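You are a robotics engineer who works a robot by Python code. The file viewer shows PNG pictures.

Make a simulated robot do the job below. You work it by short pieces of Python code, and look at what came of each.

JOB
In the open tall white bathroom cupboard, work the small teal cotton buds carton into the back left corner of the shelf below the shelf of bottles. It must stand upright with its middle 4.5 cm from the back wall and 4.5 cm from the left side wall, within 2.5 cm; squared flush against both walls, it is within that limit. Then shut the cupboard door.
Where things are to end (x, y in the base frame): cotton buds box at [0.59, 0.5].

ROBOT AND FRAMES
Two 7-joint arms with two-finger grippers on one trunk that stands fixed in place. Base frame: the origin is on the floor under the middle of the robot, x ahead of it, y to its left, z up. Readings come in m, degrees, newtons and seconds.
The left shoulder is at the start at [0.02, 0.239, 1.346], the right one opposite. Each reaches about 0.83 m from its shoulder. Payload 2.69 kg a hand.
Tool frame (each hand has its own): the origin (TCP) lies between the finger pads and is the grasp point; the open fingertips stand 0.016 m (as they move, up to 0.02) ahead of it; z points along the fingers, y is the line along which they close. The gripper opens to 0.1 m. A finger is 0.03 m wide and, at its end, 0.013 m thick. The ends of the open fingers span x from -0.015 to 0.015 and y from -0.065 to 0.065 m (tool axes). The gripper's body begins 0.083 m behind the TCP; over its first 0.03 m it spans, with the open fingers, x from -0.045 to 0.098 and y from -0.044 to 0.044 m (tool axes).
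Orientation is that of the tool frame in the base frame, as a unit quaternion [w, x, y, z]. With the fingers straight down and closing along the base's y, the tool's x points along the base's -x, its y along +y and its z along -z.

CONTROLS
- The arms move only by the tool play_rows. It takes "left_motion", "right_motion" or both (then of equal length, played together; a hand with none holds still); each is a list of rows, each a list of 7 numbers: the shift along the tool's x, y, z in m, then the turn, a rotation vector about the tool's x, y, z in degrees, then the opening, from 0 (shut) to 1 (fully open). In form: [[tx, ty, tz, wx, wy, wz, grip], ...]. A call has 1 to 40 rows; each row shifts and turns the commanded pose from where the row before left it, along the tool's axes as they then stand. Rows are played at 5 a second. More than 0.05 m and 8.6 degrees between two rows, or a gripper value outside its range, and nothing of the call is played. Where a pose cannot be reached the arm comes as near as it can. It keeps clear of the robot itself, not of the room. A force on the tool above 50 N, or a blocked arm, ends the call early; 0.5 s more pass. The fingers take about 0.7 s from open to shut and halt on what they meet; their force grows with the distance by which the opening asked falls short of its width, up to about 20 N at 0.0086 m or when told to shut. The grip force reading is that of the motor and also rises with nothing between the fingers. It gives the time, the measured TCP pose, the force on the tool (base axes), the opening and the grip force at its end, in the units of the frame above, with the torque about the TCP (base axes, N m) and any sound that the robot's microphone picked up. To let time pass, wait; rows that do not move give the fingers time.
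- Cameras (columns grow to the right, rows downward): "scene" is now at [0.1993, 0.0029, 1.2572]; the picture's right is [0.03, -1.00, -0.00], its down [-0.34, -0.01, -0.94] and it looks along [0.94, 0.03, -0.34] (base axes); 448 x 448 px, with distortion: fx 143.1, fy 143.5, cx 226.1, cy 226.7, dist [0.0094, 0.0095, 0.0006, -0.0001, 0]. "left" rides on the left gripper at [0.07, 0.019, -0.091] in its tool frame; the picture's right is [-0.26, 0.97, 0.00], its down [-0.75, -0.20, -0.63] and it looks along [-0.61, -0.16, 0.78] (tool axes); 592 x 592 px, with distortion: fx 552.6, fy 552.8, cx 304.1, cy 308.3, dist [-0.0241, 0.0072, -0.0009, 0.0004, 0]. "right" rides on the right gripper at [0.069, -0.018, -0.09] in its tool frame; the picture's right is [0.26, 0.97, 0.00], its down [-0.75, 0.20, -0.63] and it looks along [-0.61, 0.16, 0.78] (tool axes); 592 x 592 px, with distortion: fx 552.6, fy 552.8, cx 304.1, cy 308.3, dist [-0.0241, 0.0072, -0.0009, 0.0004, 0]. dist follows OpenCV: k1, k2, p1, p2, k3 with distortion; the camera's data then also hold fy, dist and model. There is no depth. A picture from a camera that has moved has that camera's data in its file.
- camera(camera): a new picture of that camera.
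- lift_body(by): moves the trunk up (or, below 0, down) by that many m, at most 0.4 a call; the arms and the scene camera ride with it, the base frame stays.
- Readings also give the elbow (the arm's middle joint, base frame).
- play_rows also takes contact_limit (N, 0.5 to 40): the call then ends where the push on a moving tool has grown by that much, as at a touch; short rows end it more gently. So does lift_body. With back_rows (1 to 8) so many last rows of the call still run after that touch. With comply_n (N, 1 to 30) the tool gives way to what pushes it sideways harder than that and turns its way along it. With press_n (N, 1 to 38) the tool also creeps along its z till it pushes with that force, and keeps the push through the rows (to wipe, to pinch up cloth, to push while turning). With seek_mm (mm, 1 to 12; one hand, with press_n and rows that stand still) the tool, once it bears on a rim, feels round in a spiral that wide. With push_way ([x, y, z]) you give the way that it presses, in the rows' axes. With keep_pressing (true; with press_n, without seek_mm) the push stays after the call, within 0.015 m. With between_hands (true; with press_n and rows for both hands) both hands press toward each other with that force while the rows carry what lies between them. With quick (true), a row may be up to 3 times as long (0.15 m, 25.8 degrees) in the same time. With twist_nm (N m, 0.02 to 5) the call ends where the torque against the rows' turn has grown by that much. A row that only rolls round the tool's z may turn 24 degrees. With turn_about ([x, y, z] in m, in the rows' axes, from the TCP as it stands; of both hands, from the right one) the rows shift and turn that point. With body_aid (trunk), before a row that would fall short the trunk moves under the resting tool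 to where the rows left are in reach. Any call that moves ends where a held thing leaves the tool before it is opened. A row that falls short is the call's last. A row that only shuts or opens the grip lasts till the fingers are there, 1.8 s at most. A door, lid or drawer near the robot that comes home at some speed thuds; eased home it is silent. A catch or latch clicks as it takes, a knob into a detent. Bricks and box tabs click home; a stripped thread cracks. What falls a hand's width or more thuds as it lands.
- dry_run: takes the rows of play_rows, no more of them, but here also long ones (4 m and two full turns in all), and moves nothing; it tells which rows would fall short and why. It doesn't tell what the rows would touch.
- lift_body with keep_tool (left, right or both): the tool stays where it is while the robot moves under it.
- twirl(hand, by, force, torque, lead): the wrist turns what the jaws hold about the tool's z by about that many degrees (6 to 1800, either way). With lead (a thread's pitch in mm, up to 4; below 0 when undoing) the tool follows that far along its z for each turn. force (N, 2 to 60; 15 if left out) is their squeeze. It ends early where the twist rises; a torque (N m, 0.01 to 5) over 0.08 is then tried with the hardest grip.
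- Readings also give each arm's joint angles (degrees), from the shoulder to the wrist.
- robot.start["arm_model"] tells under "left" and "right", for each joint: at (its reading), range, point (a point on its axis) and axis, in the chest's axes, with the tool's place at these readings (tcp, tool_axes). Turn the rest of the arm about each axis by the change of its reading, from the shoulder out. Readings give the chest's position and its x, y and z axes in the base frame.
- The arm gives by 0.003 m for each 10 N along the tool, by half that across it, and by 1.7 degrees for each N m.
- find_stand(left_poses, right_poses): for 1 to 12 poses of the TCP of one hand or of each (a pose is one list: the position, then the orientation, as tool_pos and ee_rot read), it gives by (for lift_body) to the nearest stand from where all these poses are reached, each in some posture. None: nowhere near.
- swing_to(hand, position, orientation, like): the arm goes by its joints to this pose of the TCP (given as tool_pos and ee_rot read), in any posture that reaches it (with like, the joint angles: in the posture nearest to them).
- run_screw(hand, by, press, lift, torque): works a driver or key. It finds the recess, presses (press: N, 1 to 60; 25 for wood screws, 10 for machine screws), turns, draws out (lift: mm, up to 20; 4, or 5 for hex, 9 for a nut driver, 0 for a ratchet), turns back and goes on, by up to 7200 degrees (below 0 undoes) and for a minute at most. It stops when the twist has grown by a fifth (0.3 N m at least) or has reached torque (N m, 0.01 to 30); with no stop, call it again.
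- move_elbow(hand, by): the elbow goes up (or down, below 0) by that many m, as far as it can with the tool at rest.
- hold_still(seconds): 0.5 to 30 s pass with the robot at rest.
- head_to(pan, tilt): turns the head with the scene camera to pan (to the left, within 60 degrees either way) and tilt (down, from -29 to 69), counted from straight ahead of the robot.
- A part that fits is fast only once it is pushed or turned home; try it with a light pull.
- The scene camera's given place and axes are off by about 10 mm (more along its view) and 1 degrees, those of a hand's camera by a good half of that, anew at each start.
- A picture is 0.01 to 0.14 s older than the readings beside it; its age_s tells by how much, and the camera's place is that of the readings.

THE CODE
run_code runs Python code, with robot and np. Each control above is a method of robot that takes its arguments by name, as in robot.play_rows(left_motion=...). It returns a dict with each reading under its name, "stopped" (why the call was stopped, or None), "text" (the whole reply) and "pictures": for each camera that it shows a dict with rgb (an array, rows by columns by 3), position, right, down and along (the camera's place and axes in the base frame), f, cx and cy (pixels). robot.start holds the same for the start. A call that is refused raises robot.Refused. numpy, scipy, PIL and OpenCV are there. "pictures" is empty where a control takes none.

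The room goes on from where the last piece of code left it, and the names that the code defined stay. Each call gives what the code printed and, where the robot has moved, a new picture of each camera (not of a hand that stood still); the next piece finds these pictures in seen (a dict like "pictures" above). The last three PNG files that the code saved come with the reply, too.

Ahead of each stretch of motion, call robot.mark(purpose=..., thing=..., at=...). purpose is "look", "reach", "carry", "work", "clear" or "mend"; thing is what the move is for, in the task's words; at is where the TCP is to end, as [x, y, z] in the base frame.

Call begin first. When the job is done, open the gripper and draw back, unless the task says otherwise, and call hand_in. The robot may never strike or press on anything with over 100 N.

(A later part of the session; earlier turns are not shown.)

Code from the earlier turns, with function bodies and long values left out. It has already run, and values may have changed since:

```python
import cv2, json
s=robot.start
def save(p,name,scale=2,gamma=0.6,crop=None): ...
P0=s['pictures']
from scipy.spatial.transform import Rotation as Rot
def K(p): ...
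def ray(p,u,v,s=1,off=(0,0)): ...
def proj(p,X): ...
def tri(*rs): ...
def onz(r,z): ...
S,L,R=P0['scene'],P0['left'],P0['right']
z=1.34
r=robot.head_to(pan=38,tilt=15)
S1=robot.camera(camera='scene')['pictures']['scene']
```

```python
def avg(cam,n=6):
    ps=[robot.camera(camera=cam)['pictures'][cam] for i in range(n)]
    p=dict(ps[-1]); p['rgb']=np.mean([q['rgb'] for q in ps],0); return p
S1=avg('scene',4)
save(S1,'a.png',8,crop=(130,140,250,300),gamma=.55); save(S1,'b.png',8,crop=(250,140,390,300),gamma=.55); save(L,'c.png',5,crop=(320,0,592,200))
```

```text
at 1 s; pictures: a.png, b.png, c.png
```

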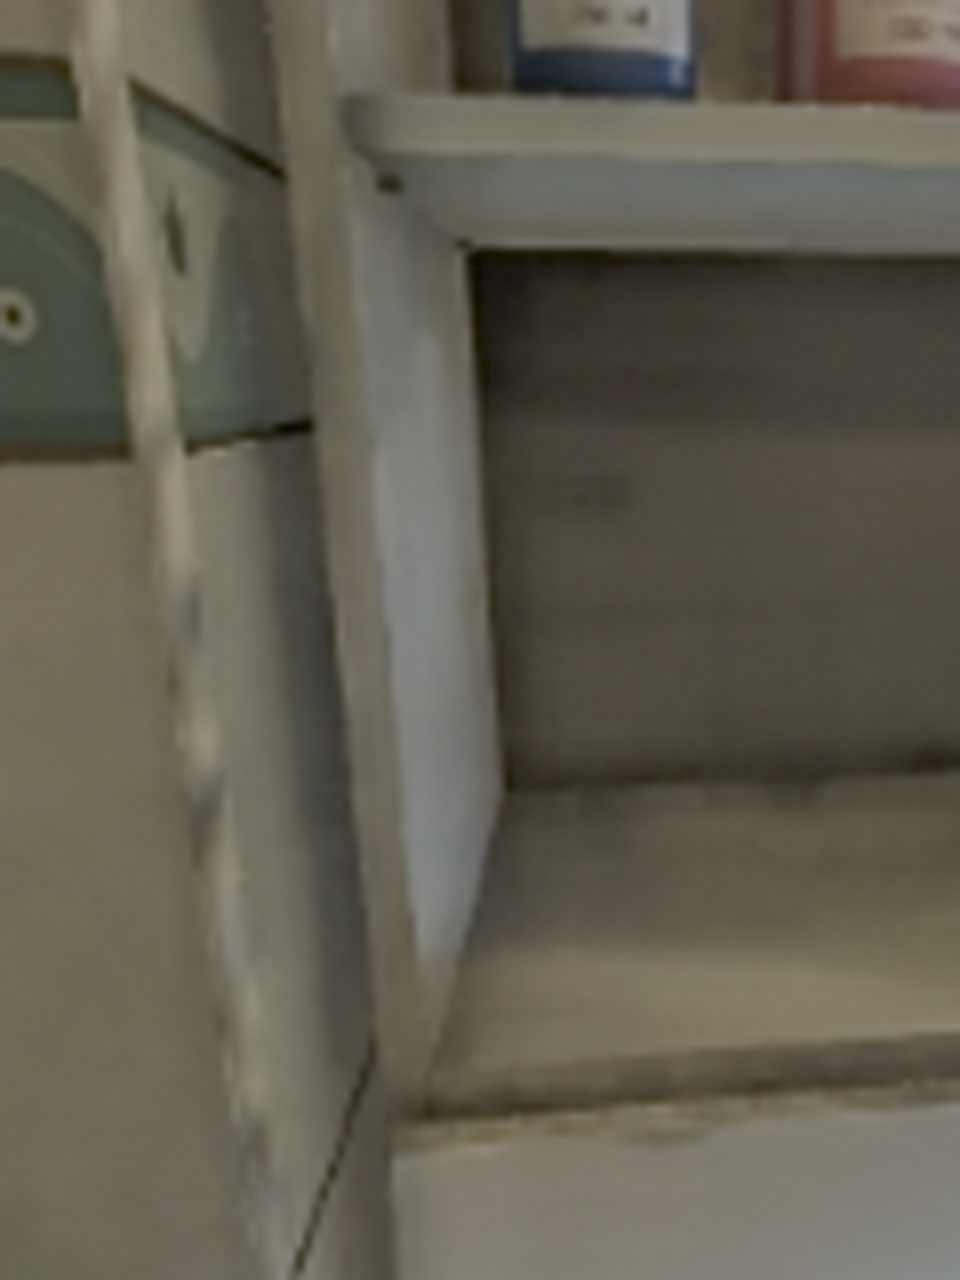

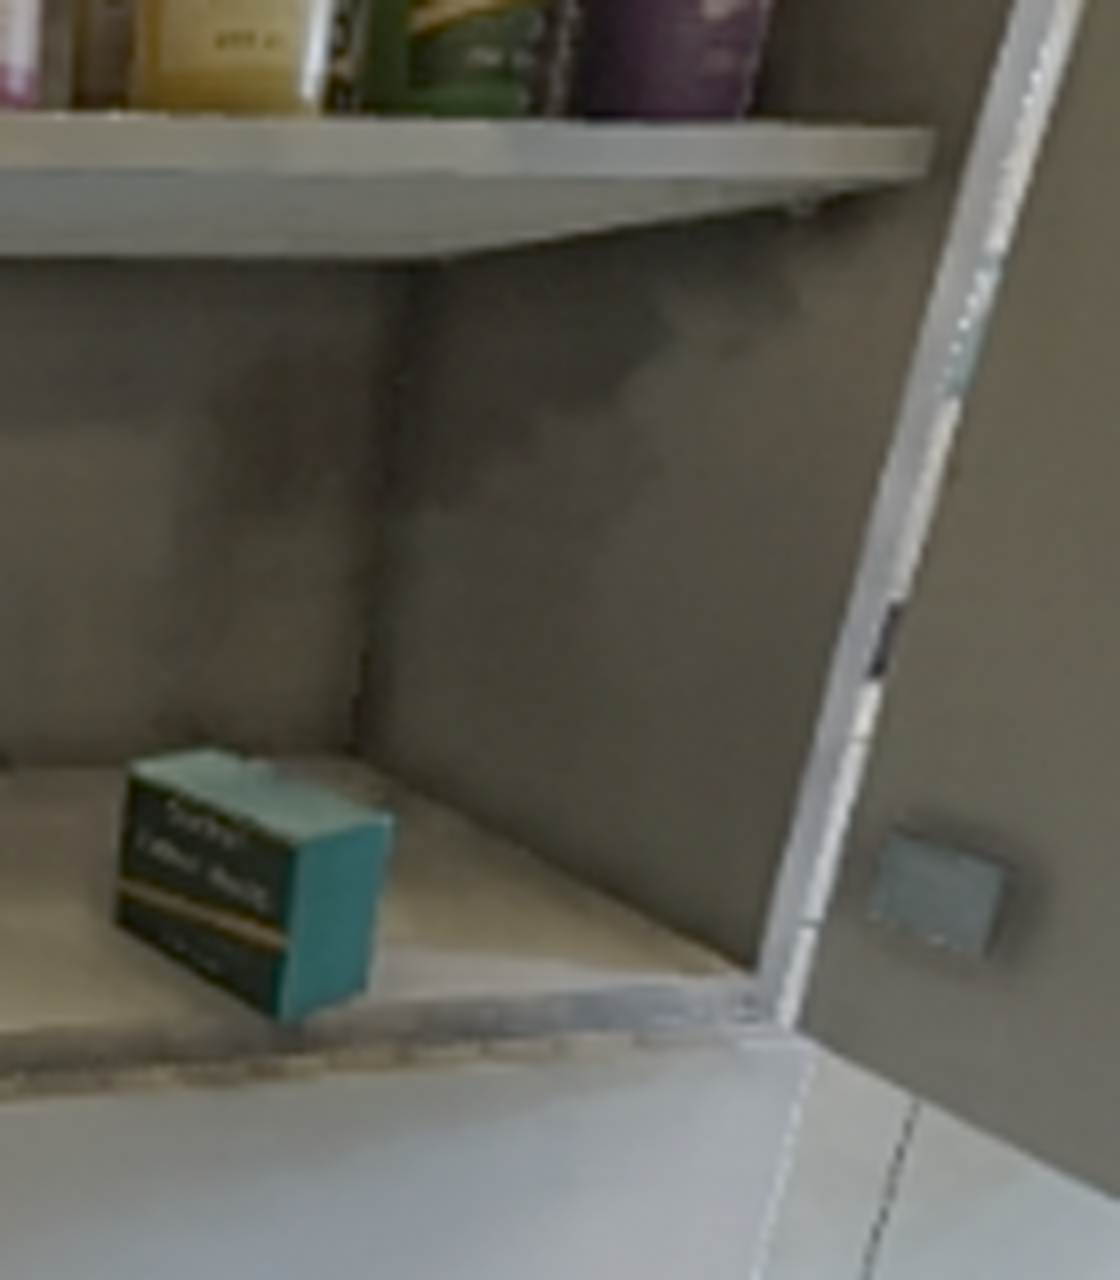

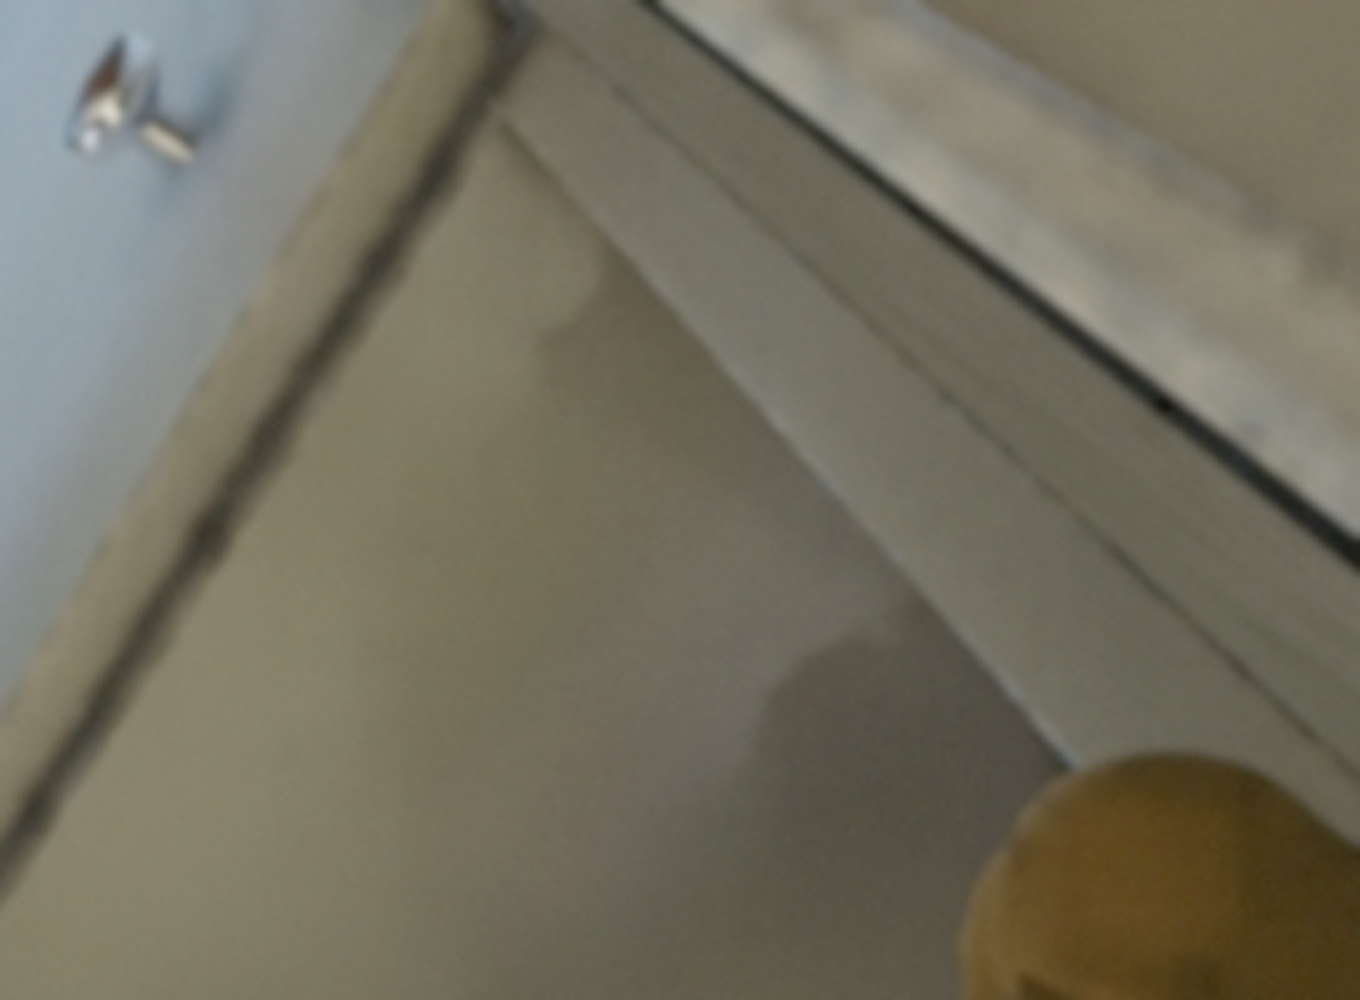

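```python
from scipy.optimize import least_squares
def px(u,v,s=1,off=(0,0)): return np.array([(u+.5)/s-.5+off[0],(v+.5)/s-.5+off[1]])
def corr(p,c):
    A=np.stack([p['right'],p['down'],p['along']],1)
    A2=A@Rot.from_rotvec(c[3:]).as_matrix()
    q=dict(p); q['position']=np.array(p['position'])+A@c[:3]; q['right'],q['down'],q['along']=A2.T; return q
OBS=[];LIN=[]
def add(p,cam,s,off,**kw):
    for k,v in kw.items(): OBS.append((p,cam,k,px(*v,s,off)))
add(S,0,8,(130,190),FR=(745,345),BR=(462,238),tn=(347,318),tl=(183,277),tf=(275,245),tr=(441,278),bn=(367,493),br=(454,438),bl=(208,442))
add(S,0,3,(0,0),BL=(107,753),uFRt=(662,443),uFRb=(662,460),uBR=(552,476),knob=(238,1090),m1=(695,1233),m2=(669,1188))
add(S1,0,8,(130,140),FL=(433,1075),BL=(503,793),uBL=(468,252),uFLt=(340,95),uFLb=(347,150))
add(S1,0,8,(250,140),FR=(756,978),BR=(355,757),uBR=(415,262),uFRt=(937,128),uFRb=(925,178),tn=(298,840),tl=(130,768),tf=(215,749),tr=(393,815),bn=(279,1022),br=(367,988),bl=(115,920))
add(S1,0,3,(0,0),knob=(612,985))
add(L,1,6,(170,230),FR=(180,855),tn=(527,397),tl=(1012,457),tf=(958,660),tr=(498,603),bn=(555,178),bl=(1000,243))
add(L,1,5,(320,0),FL=(497,115),knob=(108,95))
add(L,1,2,(0,0),m1=(432,168),m2=(480,196))
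add(R,2,4,(280,170),FR=(212,468),BR=(553,942),tn=(885,288),tr=(745,403),bn=(815,153),br=(690,265))
add(R,2,2,(0,0),uFRt=(706,1012),uFRb=(703,985),m1=(624,27),m2=(652,80))
LIN+=[(R,2,'FR','FRup',px(696,1183,2)),(L,1,'FR','FRup',px(318,1183,2)),(S1,0,'FR','FRup',px(1277,0,3)),(S,0,'FR','FRup',px(672,0,3)),
      (L,1,'FL','FLup',px(1070,765,5,(320,0))),(L,1,'uFLt','uFRt',px(1025,455,2)),(L,1,'uFLb','uFRb',px(1025,408,2)),(L,1,'uFLb','uFRb',px(640,835,2)),(L,1,'FR','BR',px(640,835,2)),(R,2,'FL','FR',px(1180,332,2)),(S1,0,'FL','FLup',px(497,0,3))][:-1]
def pts(x):
    x0,y0,z0,th,W,D,H,t,sb,cx,cy,yaw,l,w,h=x[:15]
    n=np.array([np.cos(th),np.sin(th),0]);u=np.array([np.sin(th),-np.cos(th),0]);Z=np.array([0,0,1.]);O=np.array([x0,y0,z0])
    a=np.array([np.cos(yaw),np.sin(yaw),0])*l/2;b=np.array([np.sin(yaw),-np.cos(yaw),0])*w/2;C=np.array([cx,cy,z0])
    return dict(FL=O,FR=O+W*u,BL=O+D*n,BR=O+W*u+D*n,FRup=O+W*u+Z*.3,FLup=O+Z*.3,uBL=O+D*n+H*Z,uBR=O+W*u+D*n+H*Z,uFLb=O+sb*n+H*Z,uFLt=O+sb*n+(H+t)*Z,uFRb=O+sb*n+H*Z+W*u,uFRt=O+sb*n+(H+t)*Z+W*u,
      bn=C-a-b,br=C-a+b,bl=C+a-b,bf=C+a+b,tn=C-a-b+h*Z,tr=C-a+b+h*Z,tl=C+a-b+h*Z,tf=C+a+b+h*Z,knob=x[15:18],m1=x[18:21],m2=x[21:24],goal=O+(D-.045)*n+.045*u)
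SIG=np.array([[.008,.008,.012]+[np.radians(.8)]*3,[.004,.004,.006]+[np.radians(.5)]*3,[.004,.004,.006]+[np.radians(.5)]*3])
def res(x,usegoal=True):
    Pt=pts(x);c=x[24:42].reshape(3,6);r=[]
    for p,cam,k,uv in OBS: r+=list((proj(corr(p,c[cam]),Pt[k])[0]-uv)/(0.5 if cam==0 else 1.0))
    for p,cam,k1,k2,uv in LIN:
        o,d=ray(corr(p,c[cam]),*uv);nn=np.cross(Pt[k1]-o,Pt[k2]-o);nn/=np.linalg.norm(nn);r.append(nn@d*p['f']/(.7 if cam==0 else 1.2))
    r+=list((c/SIG).ravel())
    if usegoal: r+=list((Pt['goal'][:2]-[.59,.5])/.004)
    return np.array(r)
x0=np.r_[.39,.365,1.036,.8,.49,.27,.286,.018,.015,.623,.188,1.29,.082,.046,.075,.388,.301,.9,.9,0,.03,.95,.05,.03,np.zeros(18)]
np.set_printoptions(precision=4,suppress=True,linewidth=160)
for g in (False,True):
    sol=least_squares(res,x0,args=(g,),loss='soft_l1',x_scale=.01);X=sol.x
    sd=np.sqrt(np.diag(np.linalg.inv(sol.jac.T@sol.jac)))
    print(sol.cost,X[:15],np.degrees(X[[3,11]]),'\nsd',sd[:15],'\n',X[15:24],'\n',X[24:].reshape(3,6),pts(X)['goal'])
print(res(X).round(1))
CC=X[24:42].reshape(3,6)
Sc,S1c,Lc,Rc=corr(S,CC[0]),corr(S1,CC[0]),corr(L,CC[1]),corr(R,CC[2])
def x2d(r1,r2):
    t=np.linalg.solve(np.stack([r1[1][:2],-r2[1][:2]],1),(r2[0]-r1[0])[:2]);return r1[0][:2]+t[0]*r1[1][:2]
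print('wall corner trim', x2d(ray(S1c,185,450,8,(130,140)),ray(Lc,1160,390,5,(320,0))), x2d(ray(S1c,130,450,8,(130,140)),ray(Lc,1160,150,5,(320,0))))
```

```text
27.461802329869307 [0.3916 0.3785 1.0249 0.7952 0.5091 0.2783 0.2976 0.0153 0.0133 0.6402 0.1927 1.1385 0.0897 0.0494 0.0736] [45.5623 65.2313] 
sd [0.004  0.0051 0.0081 0.0072 0.0058 0.0039 0.0034 0.0009 0.0011 0.0062 0.0045 0.0113 0.0014 0.001  0.0012] 
 [ 0.401   0.3138  0.8645  0.6383 -0.0338  0.0007  0.6905  0.0185  0.0021] 
 [[ 0.0084  0.0025  0.0079  0.001   0.0019 -0.0097]
 [ 0.0013 -0.004  -0.0113 -0.0074  0.0177  0.0076]
 [-0.0003 -0.0016 -0.0117 -0.0009 -0.0065  0.0004]] [0.587  0.5136 1.0249]
29.142008555845205 [0.3928 0.3733 1.028  0.7872 0.5054 0.276  0.2956 0.0152 0.0133 0.6382 0.1868 1.1318 0.089  0.0491 0.0731] [45.1012 64.8459] 
sd [0.0028 0.0037 0.0063 0.0069 0.0039 0.0027 0.0023 0.0009 0.0011 0.0041 0.0039 0.0112 0.0012 0.0009 0.001 ] 
 [ 0.4014  0.3087  0.8689  0.633  -0.039   0.0143  0.6851  0.0125  0.0157] 
 [[ 0.0096  0.001   0.0067  0.0006  0.0094 -0.0076]
 [-0.0011 -0.0024 -0.0089 -0.007   0.0115  0.0131]
 [-0.0011 -0.0031 -0.0122  0.0005 -0.0112  0.0055]] [0.5877 0.5051 1.028 ]
[-0.   0.4  1.7 -1.6 -0.1 -0.4 -0.5  0.6  1.3  0.4 -0.6 -0.   0.4 -0.3 -0.   0.5  0.4  0.3  0.1  0.8 -0.3  1.  -0.3 -0.3 -1.4 -0.6 -0.3 -0.8 -0.1  0.2 -0.4
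 -0.1 -1.3 -1.7 -0.1 -0.1 -0.9 -1.3  1.3 -0.3  1.   0.5  0.5 -0.6 -0.2 -0.3  1.8 -1.2 -0.2 -0.  -0.6 -0.   0.8  0.  -0.4 -0.3 -0.4  0.3 -0.   0.5  0.  -0.1
  0.2  0.7  0.3  0.9  0.1  1.2 -0.4 -0.2  0.8  0.1  0.6  0.9  0.6  0.3  0.3  0.1 -0.5 -0.2 -1.1 -0.7  0.9 -0.1  0.1 -0.2 -0.1  0.2 -0.1 -0.   0.2 -0.8 -0.1
  1.9 -0.  -0.2 -0.4 -0.1  0.7  0.3  0.1 -0.1 -0.9  0.8 -0.4 -0.9  0.   0.1 -0.3 -0.1  1.6 -1.4  0.2  0.6 -0.3 -0.4 -1.1  1.8 -0.1  0.1  1.2  0.1  0.6  0.
  0.7 -0.5 -0.3 -0.6 -1.5 -0.8  1.3  1.5 -0.3 -0.8 -2.   0.1 -1.3  0.6 -0.6  1.3]
wall corner trim [0.327  0.3509] [0.3146 0.3516]
at 1 s; pictures: none, as the robot has not moved
```

```python
O=X[:3].copy();th=X[3];N=np.array([np.cos(th),np.sin(th),0]);U=np.array([np.sin(th),-np.cos(th),0]);Z=np.array([0,0,1.])
def cup(P): P=np.asarray(P)-O; return np.array([P@U,P@N,P[...,2]]).T
def onplane(r,P,n):
    o,d=r; return o+d*((P-o)@n)/(d@n)
for uv in [(1032,918),(1200,903),(1002,1046),(1343,1012),(978,1153)]:
    print('back',onplane(ray(S1c,*uv,3),O+N*.295,N))
for nn in (-.08,-.06,-.04,-.02,0):
    print(nn,[round(onplane(ray(S1c,*uv,3),O+N*nn,N)[2],3) for uv in [(415,443),(440,590),(487,912),(517,1137),(535,1313),(0,418),(0,590),(0,975),(0,1265)]],onplane(ray(S1c,452,590,3),O+N*nn,N),cup(onplane(ray(S1c,452,590,3),O+N*nn,N)))
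for nm,p,uv in [('L inner',Lc,(1160,390,5,(320,0))),('L outer',Lc,(1160,150,5,(320,0))),('L cupb outer',Lc,(1110,540,5,(320,0))),('S1 inner',S1c,(185,450,8,(130,140))),('S1 outer',S1c,(130,450,8,(130,140)))]:
    o,d=ray(p,*uv);print(nm,o,np.degrees(np.arctan2(d[1],d[0])))
print(proj(S1c,[[.3376,.2727+.056,1.4793-.016]])*3)
```

```text
back [ 1.2559 -0.0703  0.5187]
back [ 1.5373 -0.3508  0.5229]
back [ 1.2573 -0.0718  0.1559]
back [ 1.8778 -0.6901  0.1729]
back [ 1.2564 -0.0708 -0.1955]
-0.08 [np.float64(1.324), np.float64(1.244), np.float64(1.005), np.float64(0.765), np.float64(0.528), np.float64(1.322), np.float64(1.243), np.float64(1.007), np.float64(0.768)] [0.3159 0.337  1.2441] [-0.0289 -0.08    0.2161]
-0.06 [np.float64(1.328), np.float64(1.243), np.float64(0.987), np.float64(0.73), np.float64(0.477), np.float64(1.327), np.float64(1.242), np.float64(0.989), np.float64(0.733)] [0.3249 0.3562 1.2429] [-0.0361 -0.06    0.2149]
-0.04 [np.float64(1.333), np.float64(1.242), np.float64(0.969), np.float64(0.695), np.float64(0.425), np.float64(1.331), np.float64(1.241), np.float64(0.971), np.float64(0.699)] [0.3339 0.3755 1.2416] [-0.0433 -0.04    0.2136]
-0.02 [np.float64(1.337), np.float64(1.24), np.float64(0.951), np.float64(0.661), np.float64(0.374), np.float64(1.335), np.float64(1.24), np.float64(0.953), np.float64(0.664)] [0.3429 0.3947 1.2403] [-0.0505 -0.02    0.2123]
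0 [np.float64(1.341), np.float64(1.239), np.float64(0.933), np.float64(0.626), np.float64(0.322), np.float64(1.339), np.float64(1.238), np.float64(0.935), np.float64(0.629)] [0.3519 0.414  1.2391] [-0.0577  0.      0.2111]
L inner [0.2649 0.2923 1.58  ] 43.38802473894897
L outer [0.2649 0.2923 1.58  ] 50.109744512837615
L cupb outer [0.2649 0.2923 1.58  ] 38.50743567523834
S1 inner [0.1876 0.0627 1.2622] 64.19089015663923
S1 outer [0.1876 0.0627 1.2622] 66.28000406526688
[[428.9932 115.7372]]
at 1 s; pictures: none, as the robot has not moved
```

```python
AM=s['arm_model']
def rodr(a,t):
    Kx=np.array([[0,-a[2],a[1]],[a[2],0,-a[0]],[-a[1],a[0],0]]);return np.eye(3)+np.sin(t)*Kx+(1-np.cos(t))*Kx@Kx
MD={h:dict(at=np.array(m['at']),rng=np.array(m['range']),P=np.array(m['point']),A=np.array(m['axis'])/np.linalg.norm(m['axis'],axis=1)[:,None],tcp=np.array(m['tcp']),T=Rot.from_matrix(np.array(m['tool_axes']).T).as_matrix()) for h,m in AM.items()}
CH=(np.array(s['chest position']),np.array(s['chest axes']).T)
TOFF=np.zeros(3)
def fk(h,q,dz=0,ch=None):
    m=MD[h];cp,cR=ch or CH;Rm=cR.copy();t=cp+[0,0,dz];J=[];Ax=[]
    for i in range(7):
        J.append(Rm@m['P'][i]+t);Ax.append(Rm@m['A'][i])
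        Ri=rodr(m['A'][i],np.radians(q[i]-m['at'][i]));t=t+Rm@(m['P'][i]-Ri@m['P'][i]);Rm=Rm@Ri
    T=Rm@m['T']
    return Rm@m['tcp']+t+T@TOFF,T,np.array(J),np.array(Ax)
def q2R(q): return Rot.from_quat([q[1],q[2],q[3],q[0]]).as_matrix()
def R2q(M): x,y,z,w=Rot.from_matrix(M).as_quat(); return [float(w),float(x),float(y),float(z)]
def ori(yaw,pitch,roll=0):
    y,p=np.radians([yaw,pitch]);z=np.array([np.cos(p)*np.cos(y),np.cos(p)*np.sin(y),-np.sin(p)]);x=np.array([np.sin(p)*np.cos(y),np.sin(p)*np.sin(y),np.cos(p)])
    return np.stack([x,np.cross(z,x),z],1)@rodr([0,0,1],np.radians(roll))
for h in ('left','right'):
    p,T,J,A=fk(h,np.zeros(7));print(h,p,'\n',T,'\n',J,'\n',A)
    p,T,J,A=fk(h,r[h+'_joint angles']);print(p,r[h+'_tool_pos'],J[3],r[h+'_elbow'],np.degrees(Rot.from_matrix(q2R(r[h+'_ee_rot'])@T.T).as_rotvec()))
def row(p0,R0,p1,R1,g): return [float(v) for v in np.r_[R0.T@(np.array(p1)-p0),np.degrees(Rot.from_matrix(R0.T@R1).as_rotvec()),g]]
pL,RL=np.array(r['left_tool_pos']),q2R(r['left_ee_rot'])
for roll in (0,180):
    g=np.array([.63,.169,1.075]);Rg=ori(65,30,roll)
    d=robot.dry_run(left_motion=[row(pL,RL,g,Rg,1),row(g,Rg,[.585,.48,1.08],ori(80,30,roll),1)])
    print({k:v for k,v in d.items()})
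```

```text
left [0.0196 0.2389 0.5208] 
 [[-1.      0.0005  0.0001]
 [ 0.0005  1.     -0.0001]
 [-0.0001 -0.0001 -1.    ]] 
 [[ 0.0196  0.1699  1.3458]
 [ 0.0196  0.239   1.3458]
 [ 0.0195  0.2389  1.249 ]
 [-0.01    0.2389  1.0234]
 [ 0.0196  0.2389  0.9282]
 [ 0.0196  0.2388  0.7258]
 [ 0.0196  0.2389  0.6708]] 
 [[-0.0003 -1.      0.    ]
 [ 1.     -0.0003  0.0001]
 [-0.0001  0.0001  1.    ]
 [ 0.0003  1.     -0.0001]
 [-0.0001  0.0002  1.    ]
 [-0.0004 -1.      0.0001]
 [-0.0001  0.0001  1.    ]]
[0.3123 0.2734 1.4854] [0.3376, 0.2727, 1.4793] [0.0779 0.4314 1.5996] [0.0795, 0.4304, 1.5986] [-0.1026  1.0076 -0.0285]
right [ 0.0195 -0.2387  0.5207] 
 [[-1.      0.0002  0.0001]
 [ 0.0002  1.      0.0001]
 [-0.0001  0.0001 -1.    ]] 
 [[ 0.0195 -0.1696  1.3458]
 [ 0.0194 -0.2387  1.3458]
 [ 0.0195 -0.2386  1.249 ]
 [-0.0102 -0.2387  1.0234]
 [ 0.0194 -0.2387  0.9281]
 [ 0.0195 -0.2387  0.7257]
 [ 0.0195 -0.2387  0.6707]] 
 [[-0.0003 -1.      0.    ]
 [-1.      0.0003 -0.0001]
 [ 0.      0.     -1.    ]
 [ 0.0003  1.      0.    ]
 [ 0.0001  0.     -1.    ]
 [-0.0002 -1.     -0.0001]
 [ 0.0001  0.0001 -1.    ]]
[ 0.3934 -0.0995  1.5142] [0.4188, -0.0991, 1.5079] [ 0.1558 -0.2662  1.6381] [0.1592, -0.2655, 1.6406] [0.0394 0.9372 0.068 ]
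{'stopped': None, 'text': 'every row is in reach', 'every row is in reach': '', 'pictures': {}}
{'stopped': None, 'text': 'every row is in reach', 'every row is in reach': '', 'pictures': {}}
at 1 s; pictures: scene
```

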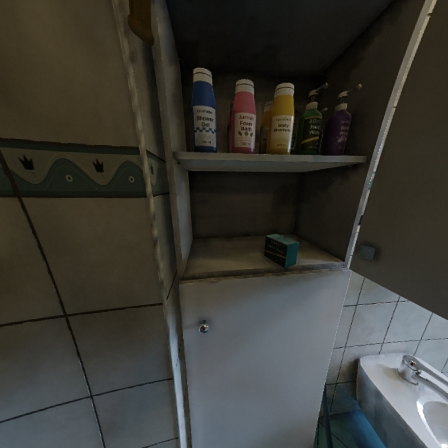

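```python
Ry=rodr([0,1,0],.0172);CH=(Ry@np.array(s['chest position']),Ry@np.array(s['chest axes']).T)
for h in ('left','right'):
    p,T,J,A=fk(h,r[h+'_joint angles']);print(p-r[h+'_tool_pos'])
def swivel(h,J):
    a=J[5]-J[1];a/=np.linalg.norm(a);dn=-Z+a*a[2];dn/=np.linalg.norm(dn);out=np.cross(a,dn)*(1 if h=='left' else -1);e=J[3]-J[1]
    return np.degrees(np.arctan2(e@out,e@dn))   # 0 down, 90 out, 180 up
def ik(h,p,Rt,sw,q0,dz=0,ws=1):
    lo,hi=MD[h]['rng'].T
    def f(q):
        pp,T,J,A=fk(h,q,dz);return np.r_[(pp-p)*10,Rot.from_matrix(T@Rt.T).as_rotvec(),ws*.2*np.radians((swivel(h,J)-sw+180)%360-180)]
    so=least_squares(f,np.clip(q0,lo+1.01,hi-1.01),bounds=(lo+1,hi-1),x_scale=30,max_nfev=60);return so.x,np.linalg.norm(so.fun)
W,D,H=X[4:7]
def sdbox(P,lo,hi):
    lo,hi=np.array(lo),np.array(hi);d=np.abs(P-(lo+hi)/2)-(hi-lo)/2;return np.linalg.norm(np.maximum(d,0),axis=1)+np.minimum(d.max(1),0)
HINGE=np.array([.752,0.,0]);DOORA=229.5
def env(P,doora=None):
    C=cup(P);a=np.radians(doora or DOORA);Q=P-HINGE;Q=np.stack([Q@[np.cos(a),np.sin(a),0],Q@[-np.sin(a),np.cos(a),0],Q[:,2]],1)
    return dict(tile=sdbox(C,[-2,-.075,-2],[-.027,1,2]),lw=sdbox(C,[-.018,0,-2],[0,D,1]),rw=sdbox(C,[W,0,-2],[W+.018,D,1]),back=sdbox(C,[0,D,-2],[W,D+.1,1]),
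      low=sdbox(C,[0,-.02,-2],[W,D,0]),up=sdbox(C,[0,.01,H],[W,D,1.]),door=sdbox(Q,[0,0,1.01],[.54,.018,2.0]))
def seg(a,b,n): return np.linspace(a,b,n)
def body(h,q,dz=0,op=.1):
    p,T,J,A=fk(h,q,dz);y=op/2+.015
    fin=np.array([[x,yy,z] for x in(-.015,.015) for yy,z in((-y,.018),(y,.018),(-y-.005,-.04),(y+.005,-.04))])
    gb=np.array([[x,yy,z] for x in(-.045,.03,.098) for yy in(-.046,0,.046) for z in(-.083,-.125)])
    return dict(upper=(seg(J[1],J[3],8),.045),fore=(seg(J[3],J[5],12),.042),wr=(seg(J[5],p-.11*T[:,2],4),.042),gb=(p+gb@T.T,0),fin=(p+fin@T.T,0))
def clear(h,q,dz=0,op=.1,skip=(),k=3,doora=None):
    o=[]
    for b,(P,rad) in body(h,q,dz,op).items():
        if b in skip: continue
        for e,d in env(P,doora).items(): o.append((round(float(d.min()-rad),3),b,e))
    return sorted(o)[:k]
print('start',clear('left',r['left_joint angles']),swivel('left',fk('left',r['left_joint angles'])[2]))
BOX=np.array([X[9],X[10],O[2]]);GOAL=np.array([.589,.502,O[2]])
rs=np.random.RandomState(0)
def iks(h,p,Rt,sw,dz=0,n=6):
    lo,hi=MD[h]['rng'].T;out=[]
    for i in range(n):
        q,e=ik(h,p,Rt,sw,rs.uniform(lo*.8,hi*.8),dz)
        if e<2e-3 and not any(np.abs(q-o).max()<2 for o in out): out.append(q)
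    return out
def hd(y): return np.array([np.cos(np.radians(y)),np.sin(np.radians(y)),0])
import time;t=time.time()
for nm,c,yaw in(('grasp',BOX,65),('place',GOAL,65),('place',GOAL,80)):
  for sw in (0,-20,180):
    for q in iks('left',c-.018*hd(yaw)+.045*Z,ori(yaw,25),sw): print(nm,yaw,sw,q.round(0),clear('left',q,op=.065,skip=('fin',)))
print(time.time()-t)
```

```text
[0.0002 0.0007 0.0005]
[ 0.0006 -0.0004 -0.0007]
start [(-0.001, 'fin', 'tile'), (0.001, 'fore', 'tile'), (0.022, 'gb', 'tile')] 119.8612411417004
place 65 180 [ 109.    9.   -3.   84. -111.  -53.  -25.] [(0.004, 'fore', 'up'), (0.011, 'upper', 'tile'), (0.016, 'fore', 'tile')]
place 65 180 [109.   9.  -3.  83.  69.  53. 155.] [(0.004, 'fore', 'up'), (0.011, 'upper', 'tile'), (0.016, 'fore', 'tile')]
place 80 180 [104.   7.  -2.  68. -88. -60. -39.] [(0.006, 'fore', 'up'), (0.022, 'upper', 'tile'), (0.032, 'fore', 'tile')]
place 80 180 [104.   7.  -2.  68.  92.  60. 141.] [(0.006, 'fore', 'up'), (0.022, 'upper', 'tile'), (0.032, 'fore', 'tile')]
2.659553050994873
at 1 s; pictures: none, as the robot has not moved
```

```python
def wrap(a): return (np.asarray(a)+180)%360-180
Z0={h:fk(h,np.zeros(7),ch=(np.array(s['chest position']),np.array(s['chest axes']).T)) for h in MD}
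def aik(h,p,Rt,sw,dz=0,lim=True):
    sg=1 if h=='left' else -1
    p=Ry.T@(np.array(p)-dz*Z);Rt=Ry.T@Rt;Sh=Z0[h][2][1];Wr=p-.205*Rt[:,2];v=Wr-Sh;d=np.linalg.norm(v)
    e0=np.array([-.0296,0,-.3224]);f0=np.array([.0296,0,-.2976]);l1,l2=np.linalg.norm(e0),np.linalg.norm(f0)
    c=(d*d-l1*l1-l2*l2)/(2*l1*l2)
    if abs(c)>1: return []
    q4=np.arccos(c)+np.arccos(e0@f0/l1/l2)
    w0=e0+rodr([0,1,0],q4)@f0
    def fr(a,b): a=a/np.linalg.norm(a);b=b-a*(a@b);b/=np.linalg.norm(b);return np.stack([a,b,np.cross(a,b)],1)
    a=v/d;dn=-Z+a*a[2];dn/=np.linalg.norm(dn);out=np.cross(a,dn)*sg
    M=fr(v,np.cos(np.radians(sw))*dn+np.sin(np.radians(sw))*out)@fr(w0,e0).T
    A,B,C=Rot.from_matrix(M).as_euler('YXZ',degrees=True)
    Mw=(M@rodr([0,1,0],q4)).T@Rt@np.diag([-1,1,-1.])
    a5,a6,a7=Rot.from_matrix(Mw).as_euler('ZYZ',degrees=True)
    o=[];lo,hi=MD[h]['rng'].T
    for A_,B_,C_ in((A,B,C),(A+180,180-B,C+180)):
        for b5,b6,b7 in((a5,a6,a7),(a5+180,-a6,a7+180)):
            q=wrap([-A_,sg*B_,sg*C_,np.degrees(q4),sg*b5,-b6,sg*b7])
            if not lim or ((q>=lo)&(q<=hi)).all(): o.append(q)
    return o
for h in MD:
    p,T,J,A=fk(h,r[h+'_joint angles']);print(r[h+'_joint angles'],np.round(aik(h,p,T,swivel(h,J),lim=False),1))
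for nm,c,yaw in(('grasp',BOX,65),('place',GOAL,65),('place',GOAL,80)):
  for sw in (0,45,90,135,160,180,200,220):
    for q in aik('left',c-.018*hd(yaw)+.045*Z,ori(yaw,25),sw,lim=False)[:2]: print(nm,yaw,sw,q.round(0),clear('left',q,op=.065,skip=('fin',)))
```

```text
[171.9, 40.1, 42.2, 97.2, -35.4, -103.7, 37.3] [[ 172.    40.    42.    97.2  -35.3 -103.6   37.2]
 [ 172.    40.    42.    97.2  144.7  103.6 -142.8]
 [  -8.   140.  -138.    97.2  -35.3 -103.6   37.2]
 [  -8.   140.  -138.    97.2  144.7  103.6 -142.8]]
[158.7, 8.6, 45.1, 69.1, -21.9, -99.8, 37.6] [[ 158.5    8.8   45.5   69.1  -22.2  -99.9   37.9]
 [ 158.5    8.8   45.5   69.1  157.8   99.9 -142.1]
 [ -21.5  171.2 -134.5   69.1  -22.2  -99.9   37.9]
 [ -21.5  171.2 -134.5   69.1  157.8   99.9 -142.1]]
grasp 65 0 [ 47. -19. 163.  47. 114. -92. -96.] [(0.049, 'gb', 'low'), (0.062, 'wr', 'low'), (0.111, 'fore', 'door')]
grasp 65 0 [ 47. -19. 163.  47. -66.  92.  84.] [(0.049, 'gb', 'low'), (0.062, 'wr', 'low'), (0.111, 'fore', 'door')]
grasp 65 45 [  57.   -5.  124.   47.  158. -105.  -83.] [(0.049, 'gb', 'low'), (0.062, 'wr', 'low'), (0.106, 'upper', 'tile')]
grasp 65 45 [ 57.  -5. 124.  47. -22. 105.  97.] [(0.049, 'gb', 'low'), (0.062, 'wr', 'low'), (0.106, 'upper', 'tile')]
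grasp 65 90 [  74.   -1.   83.   47. -156. -105.  -63.] [(0.049, 'gb', 'low'), (0.062, 'wr', 'low'), (0.087, 'upper', 'tile')]
grasp 65 90 [ 74.  -1.  83.  47.  24. 105. 117.] [(0.049, 'gb', 'low'), (0.062, 'wr', 'low'), (0.087, 'upper', 'tile')]
grasp 65 135 [  89.   -9.   42.   47. -113.  -92.  -51.] [(0.049, 'gb', 'low'), (0.062, 'wr', 'low'), (0.111, 'fore', 'door')]
grasp 65 135 [ 89.  -9.  42.  47.  67.  92. 129.] [(0.049, 'gb', 'low'), (0.062, 'wr', 'low'), (0.111, 'fore', 'door')]
grasp 65 160 [ 94. -17.  20.  47. -90. -82. -48.] [(0.049, 'gb', 'low'), (0.062, 'wr', 'low'), (0.111, 'fore', 'door')]
grasp 65 160 [ 94. -17.  20.  47.  90.  82. 132.] [(0.049, 'gb', 'low'), (0.062, 'wr', 'low'), (0.111, 'fore', 'door')]
grasp 65 180 [ 96. -25.   2.  47. -72. -73. -50.] [(0.049, 'gb', 'low'), (0.062, 'wr', 'low'), (0.111, 'fore', 'door')]
grasp 65 180 [ 96. -25.   2.  47. 108.  73. 130.] [(0.049, 'gb', 'low'), (0.062, 'wr', 'low'), (0.111, 'fore', 'door')]
grasp 65 200 [ 95. -32. -17.  47. -52. -66. -54.] [(0.049, 'gb', 'low'), (0.062, 'wr', 'low'), (0.111, 'fore', 'door')]
grasp 65 200 [ 95. -32. -17.  47. 128.  66. 126.] [(0.049, 'gb', 'low'), (0.062, 'wr', 'low'), (0.111, 'fore', 'door')]
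grasp 65 220 [ 91. -39. -38.  47. -31. -61. -61.] [(0.049, 'gb', 'low'), (0.062, 'wr', 'low'), (0.111, 'fore', 'door')]
grasp 65 220 [ 91. -39. -38.  47. 149.  61. 119.] [(0.049, 'gb', 'low'), (0.062, 'wr', 'low'), (0.111, 'fore', 'door')]
place 65 0 [  29.    5. -172.   83.  128.  -71. -126.] [(0.01, 'fore', 'tile'), (0.023, 'gb', 'lw'), (0.032, 'fore', 'lw')]
place 65 0 [  29.    5. -172.   83.  -52.   71.   54.] [(0.01, 'fore', 'tile'), (0.023, 'gb', 'lw'), (0.032, 'fore', 'lw')]
place 65 45 [  34.   33.  151.   83.  158.  -90. -102.] [(-0.064, 'fore', 'tile'), (-0.016, 'fore', 'lw'), (-0.016, 'upper', 'tile')]
place 65 45 [ 34.  33. 151.  83. -22.  90.  78.] [(-0.064, 'fore', 'tile'), (-0.016, 'fore', 'lw'), (-0.016, 'upper', 'tile')]
place 65 90 [  66.   49.   95.   83. -168.  -93.  -71.] [(-0.099, 'fore', 'tile'), (-0.086, 'upper', 'tile'), (-0.047, 'fore', 'lw')]
place 65 90 [ 66.  49.  95.  83.  12.  93. 109.] [(-0.099, 'fore', 'tile'), (-0.086, 'upper', 'tile'), (-0.047, 'fore', 'lw')]
place 65 135 [ 101.   36.   35.   83. -137.  -79.  -44.] [(-0.094, 'upper', 'tile'), (-0.091, 'fore', 'tile'), (-0.039, 'fore', 'lw')]
place 65 135 [101.  36.  35.  83.  43.  79. 136.] [(-0.094, 'upper', 'tile'), (-0.091, 'fore', 'tile'), (-0.039, 'fore', 'lw')]
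place 65 160 [ 108.   22.   13.   83. -122.  -65.  -33.] [(-0.041, 'upper', 'tile'), (-0.038, 'fore', 'tile'), (-0.012, 'fore', 'up')]
place 65 160 [108.  22.  13.  83.  58.  65. 147.] [(-0.041, 'upper', 'tile'), (-0.038, 'fore', 'tile'), (-0.012, 'fore', 'up')]
place 65 180 [ 109.    9.   -3.   83. -111.  -53.  -25.] [(0.004, 'fore', 'up'), (0.012, 'upper', 'tile'), (0.016, 'fore', 'tile')]
place 65 180 [109.   9.  -3.  83.  69.  53. 155.] [(0.004, 'fore', 'up'), (0.012, 'upper', 'tile'), (0.016, 'fore', 'tile')]
place 65 200 [ 107.   -3.  -18.   83. -100.  -40.  -20.] [(0.023, 'gb', 'lw'), (0.026, 'fore', 'up'), (0.039, 'gb', 'low')]
place 65 200 [107.  -3. -18.  83.  80.  40. 160.] [(0.023, 'gb', 'lw'), (0.026, 'fore', 'up'), (0.039, 'gb', 'low')]
place 65 220 [101. -15. -35.  83. -87. -26. -19.] [(0.023, 'gb', 'lw'), (0.039, 'gb', 'low'), (0.046, 'wr', 'lw')]
place 65 220 [101. -15. -35.  83.  93.  26. 161.] [(0.023, 'gb', 'lw'), (0.039, 'gb', 'low'), (0.046, 'wr', 'lw')]
place 80 0 [  38.    4. -175.   68.  119.  -82. -111.] [(0.025, 'fore', 'tile'), (0.039, 'gb', 'low'), (0.04, 'gb', 'lw')]
place 80 0 [  38.    4. -175.   68.  -61.   82.   69.] [(0.025, 'fore', 'tile'), (0.039, 'gb', 'low'), (0.04, 'gb', 'lw')]
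place 80 45 [ 45.  27. 145.  68. 156. -99. -93.] [(-0.053, 'fore', 'tile'), (-0.028, 'upper', 'tile'), (-0.008, 'fore', 'lw')]
place 80 45 [ 45.  27. 145.  68. -24.  99.  87.] [(-0.053, 'fore', 'tile'), (-0.028, 'upper', 'tile'), (-0.008, 'fore', 'lw')]
place 80 90 [  69.   39.   93.   68. -162. -101.  -67.] [(-0.089, 'fore', 'tile'), (-0.082, 'upper', 'tile'), (-0.041, 'fore', 'lw')]
place 80 90 [ 69.  39.  93.  68.  18. 101. 113.] [(-0.089, 'fore', 'tile'), (-0.082, 'upper', 'tile'), (-0.041, 'fore', 'lw')]
place 80 135 [  96.   29.   39.   68. -123.  -85.  -46.] [(-0.064, 'upper', 'tile'), (-0.061, 'fore', 'tile'), (-0.027, 'fore', 'lw')]
place 80 135 [ 96.  29.  39.  68.  57.  85. 134.] [(-0.064, 'upper', 'tile'), (-0.061, 'fore', 'tile'), (-0.027, 'fore', 'lw')]
place 80 160 [ 103.   17.   16.   68. -104.  -72.  -40.] [(-0.018, 'upper', 'tile'), (-0.011, 'fore', 'tile'), (-0.006, 'fore', 'up')]
place 80 160 [103.  17.  16.  68.  76.  72. 140.] [(-0.018, 'upper', 'tile'), (-0.011, 'fore', 'tile'), (-0.006, 'fore', 'up')]
place 80 180 [104.   7.  -2.  68. -88. -60. -39.] [(0.006, 'fore', 'up'), (0.023, 'upper', 'tile'), (0.032, 'fore', 'tile')]
place 80 180 [104.   7.  -2.  68.  92.  60. 141.] [(0.007, 'fore', 'up'), (0.023, 'upper', 'tile'), (0.032, 'fore', 'tile')]
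place 80 200 [102.  -4. -19.  68. -70. -49. -41.] [(0.024, 'fore', 'up'), (0.039, 'gb', 'low'), (0.04, 'gb', 'lw')]
place 80 200 [102.  -4. -19.  68. 110.  49. 139.] [(0.024, 'fore', 'up'), (0.039, 'gb', 'low'), (0.04, 'gb', 'lw')]
place 80 220 [ 97. -13. -36.  68. -48. -39. -50.] [(0.039, 'gb', 'low'), (0.04, 'gb', 'lw'), (0.047, 'fore', 'up')]
place 80 220 [ 97. -13. -36.  68. 132.  39. 130.] [(0.039, 'gb', 'low'), (0.04, 'gb', 'lw'), (0.047, 'fore', 'up')]
at 1 s; pictures: none, as the robot has not moved
```

```python
from scipy.interpolate import PchipInterpolator, CubicSpline
def state(r,h): return np.array(r[h+'_tool_pos']),q2R(r[h+'_ee_rot']),np.array(r[h+'_joint angles'])
def rows_of(p0,R0,poses,gs):
    out=[]
    for (p,Rm),g in zip(poses,np.broadcast_to(gs,len(poses))):
        out.append(row(p0,R0,p,Rm,g));p0,R0=np.array(p),Rm
    a=np.array(out);print('rows',len(out),'max step',np.linalg.norm(a[:,:3],axis=1).max().round(4),np.linalg.norm(a[:,3:6],axis=1).max().round(2))
    return out
def simmin(h,q,poses,dz=0):
    q=np.array(q,float);lo,hi=MD[h]['rng'].T;out=[]
    for p,Rt in poses:
        for it in range(25):
            pp,T,J,A=fk(h,q,dz);e=np.r_[p-pp,Rot.from_matrix(Rt@T.T).as_rotvec()]
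            Jm=np.vstack([np.cross(A,pp-J).T,A.T]);q=np.clip(q+np.degrees(Jm.T@np.linalg.solve(Jm@Jm.T+1e-5*np.eye(6),e))*.5,lo,hi)
        out.append(q.copy())
    return out
def arms_gap(qL,qR,dz=0):
    a,b=body('left',qL,dz),body('right',qR,dz)
    return round(min(np.linalg.norm(P[:,None]-Q[None],axis=2).min()-r1-r2 for P,r1 in a.values() for Q,r2 in b.values()),3)
def ease(n,a=.2):
    t=(np.arange(n)+.5)/n;v=np.minimum(1,np.minimum(t,1-t)/a);return np.cumsum(v)/v.sum()
pL,RL,qL=state(r,'left');pR,RR,qR=state(r,'right')
G=BOX-.025*hd(65)+.045*Z;HOV=G-.06*hd(65)+.05*Z
sp=CubicSpline([0,.25,.65,1],[pL,[.365,.18,1.41],[.475,.105,1.245],HOV],bc_type='natural')
fy=PchipInterpolator([0,.25,.65,1],[180,160,108,65]);fp=PchipInterpolator([0,.25,.65,1],[88.5,80,53,25])
poses=[(sp(t),ori(fy(t),fp(t))) for t in ease(24)]
rw=rows_of(pL,RL,poses,np.linspace(1,.85,24))
for (p,Rm),q in zip(poses,simmin('left',qL,poses)):
    print(p,q.round(0),round(swivel('left',fk('left',q)[2])),clear('left',q,k=2),arms_gap(q,qR))
print(robot.dry_run(left_motion=rw)['text'])
```

```text
rows 24 max step 0.0288 8.3
[0.338  0.2705 1.478 ] [ 170.   41.   45.   98.  -36. -104.   39.] 118 [(0.001, 'fore', 'tile'), (0.002, 'fin', 'tile')] 0.237
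[0.3393 0.2641 1.474 ] [ 169.   41.   45.   98.  -36. -104.   39.] 119 [(0.005, 'fore', 'tile'), (0.008, 'fin', 'tile')] 0.231
[0.3416 0.2533 1.4673] [ 168.   40.   46.   99.  -35. -102.   38.] 120 [(0.008, 'fore', 'tile'), (0.019, 'fin', 'tile')] 0.221
[0.3448 0.2385 1.4577] [ 166.   38.   47.   99.  -35. -101.   37.] 123 [(0.015, 'fore', 'tile'), (0.031, 'upper', 'tile')] 0.208
[0.3496 0.2198 1.4448] [163.  36.  49. 100. -34. -99.  35.] 125 [(0.02, 'fore', 'tile'), (0.029, 'upper', 'tile')] 0.189
[0.3557 0.2009 1.4299] [160.  33.  50.  99. -33. -98.  32.] 128 [(0.024, 'fore', 'tile'), (0.026, 'upper', 'tile')] 0.171
[0.3633 0.1833 1.4135] [156.  30.  51.  99. -33. -97.  29.] 130 [(0.023, 'upper', 'tile'), (0.025, 'fore', 'tile')] 0.149
[0.3727 0.1674 1.3951] [152.  27.  52.  97. -34. -96.  25.] 131 [(0.02, 'upper', 'tile'), (0.023, 'fore', 'tile')] 0.132
[0.3838 0.1532 1.3751] [147.  23.  53.  95. -35. -97.  20.] 132 [(0.017, 'upper', 'tile'), (0.02, 'fore', 'tile')] 0.11
[0.3965 0.1407 1.3537] [143.  20.  54.  92. -37. -98.  15.] 133 [(0.016, 'upper', 'tile'), (0.019, 'fore', 'tile')] 0.09
[0.4106 0.1301 1.3315] [138.  15.  55.  88. -40. -99.   9.] 134 [(0.017, 'upper', 'tile'), (0.02, 'fore', 'tile')] 0.071
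[0.426  0.1211 1.3088] [ 134.   11.   55.   84.  -43. -101.    2.] 135 [(0.026, 'upper', 'tile'), (0.029, 'fore', 'tile')] 0.056
[0.4423 0.1139 1.2861] [ 129.    6.   54.   80.  -47. -102.   -5.] 136 [(0.045, 'upper', 'tile'), (0.048, 'fore', 'tile')] 0.048
[0.4594 0.1084 1.2639] [ 125.    2.   53.   76.  -52. -104.  -12.] 137 [(0.069, 'upper', 'tile'), (0.072, 'fore', 'tile')] 0.051
[0.4771 0.1046 1.2425] [ 122.   -2.   51.   71.  -57. -104.  -18.] 139 [(0.087, 'gb', 'up'), (0.09, 'upper', 'tile')] 0.059
[0.4953 0.1025 1.2223] [ 118.   -6.   49.   67.  -62. -104.  -25.] 140 [(0.081, 'gb', 'up'), (0.101, 'fin', 'up')] 0.07
[0.5139 0.1018 1.2031] [ 115.  -10.   47.   63.  -67. -104.  -31.] 142 [(0.076, 'gb', 'up'), (0.103, 'fore', 'door')] 0.082
[0.5328 0.1023 1.1848] [ 112.  -13.   44.   60.  -72. -102.  -36.] 144 [(0.072, 'gb', 'up'), (0.095, 'fore', 'door')] 0.096
[0.5519 0.1037 1.1672] [ 109.  -15.   40.   58.  -77. -100.  -41.] 146 [(0.074, 'gb', 'up'), (0.09, 'fore', 'door')] 0.112
[0.5699 0.1056 1.1511] [106. -17.  37.  56. -82. -97. -44.] 148 [(0.081, 'gb', 'up'), (0.089, 'fore', 'door')] 0.125
[0.5841 0.1073 1.1387] [104. -19.  34.  54. -86. -95. -46.] 150 [(0.088, 'gb', 'up'), (0.089, 'fin', 'low')] 0.135
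[0.5942 0.1087 1.13  ] [102. -19.  32.  54. -89. -93. -47.] 151 [(0.08, 'fin', 'low'), (0.092, 'fore', 'door')] 0.143
[0.6002 0.1095 1.1248] [101. -20.  31.  53. -91. -91. -47.] 152 [(0.075, 'fin', 'low'), (0.093, 'fore', 'door')] 0.148
[0.6023 0.1097 1.123 ] [101. -20.  30.  53. -91. -91. -47.] 153 [(0.074, 'fin', 'low'), (0.094, 'fore', 'door')] 0.15
every row is in reach
at 1 s; pictures: scene
```

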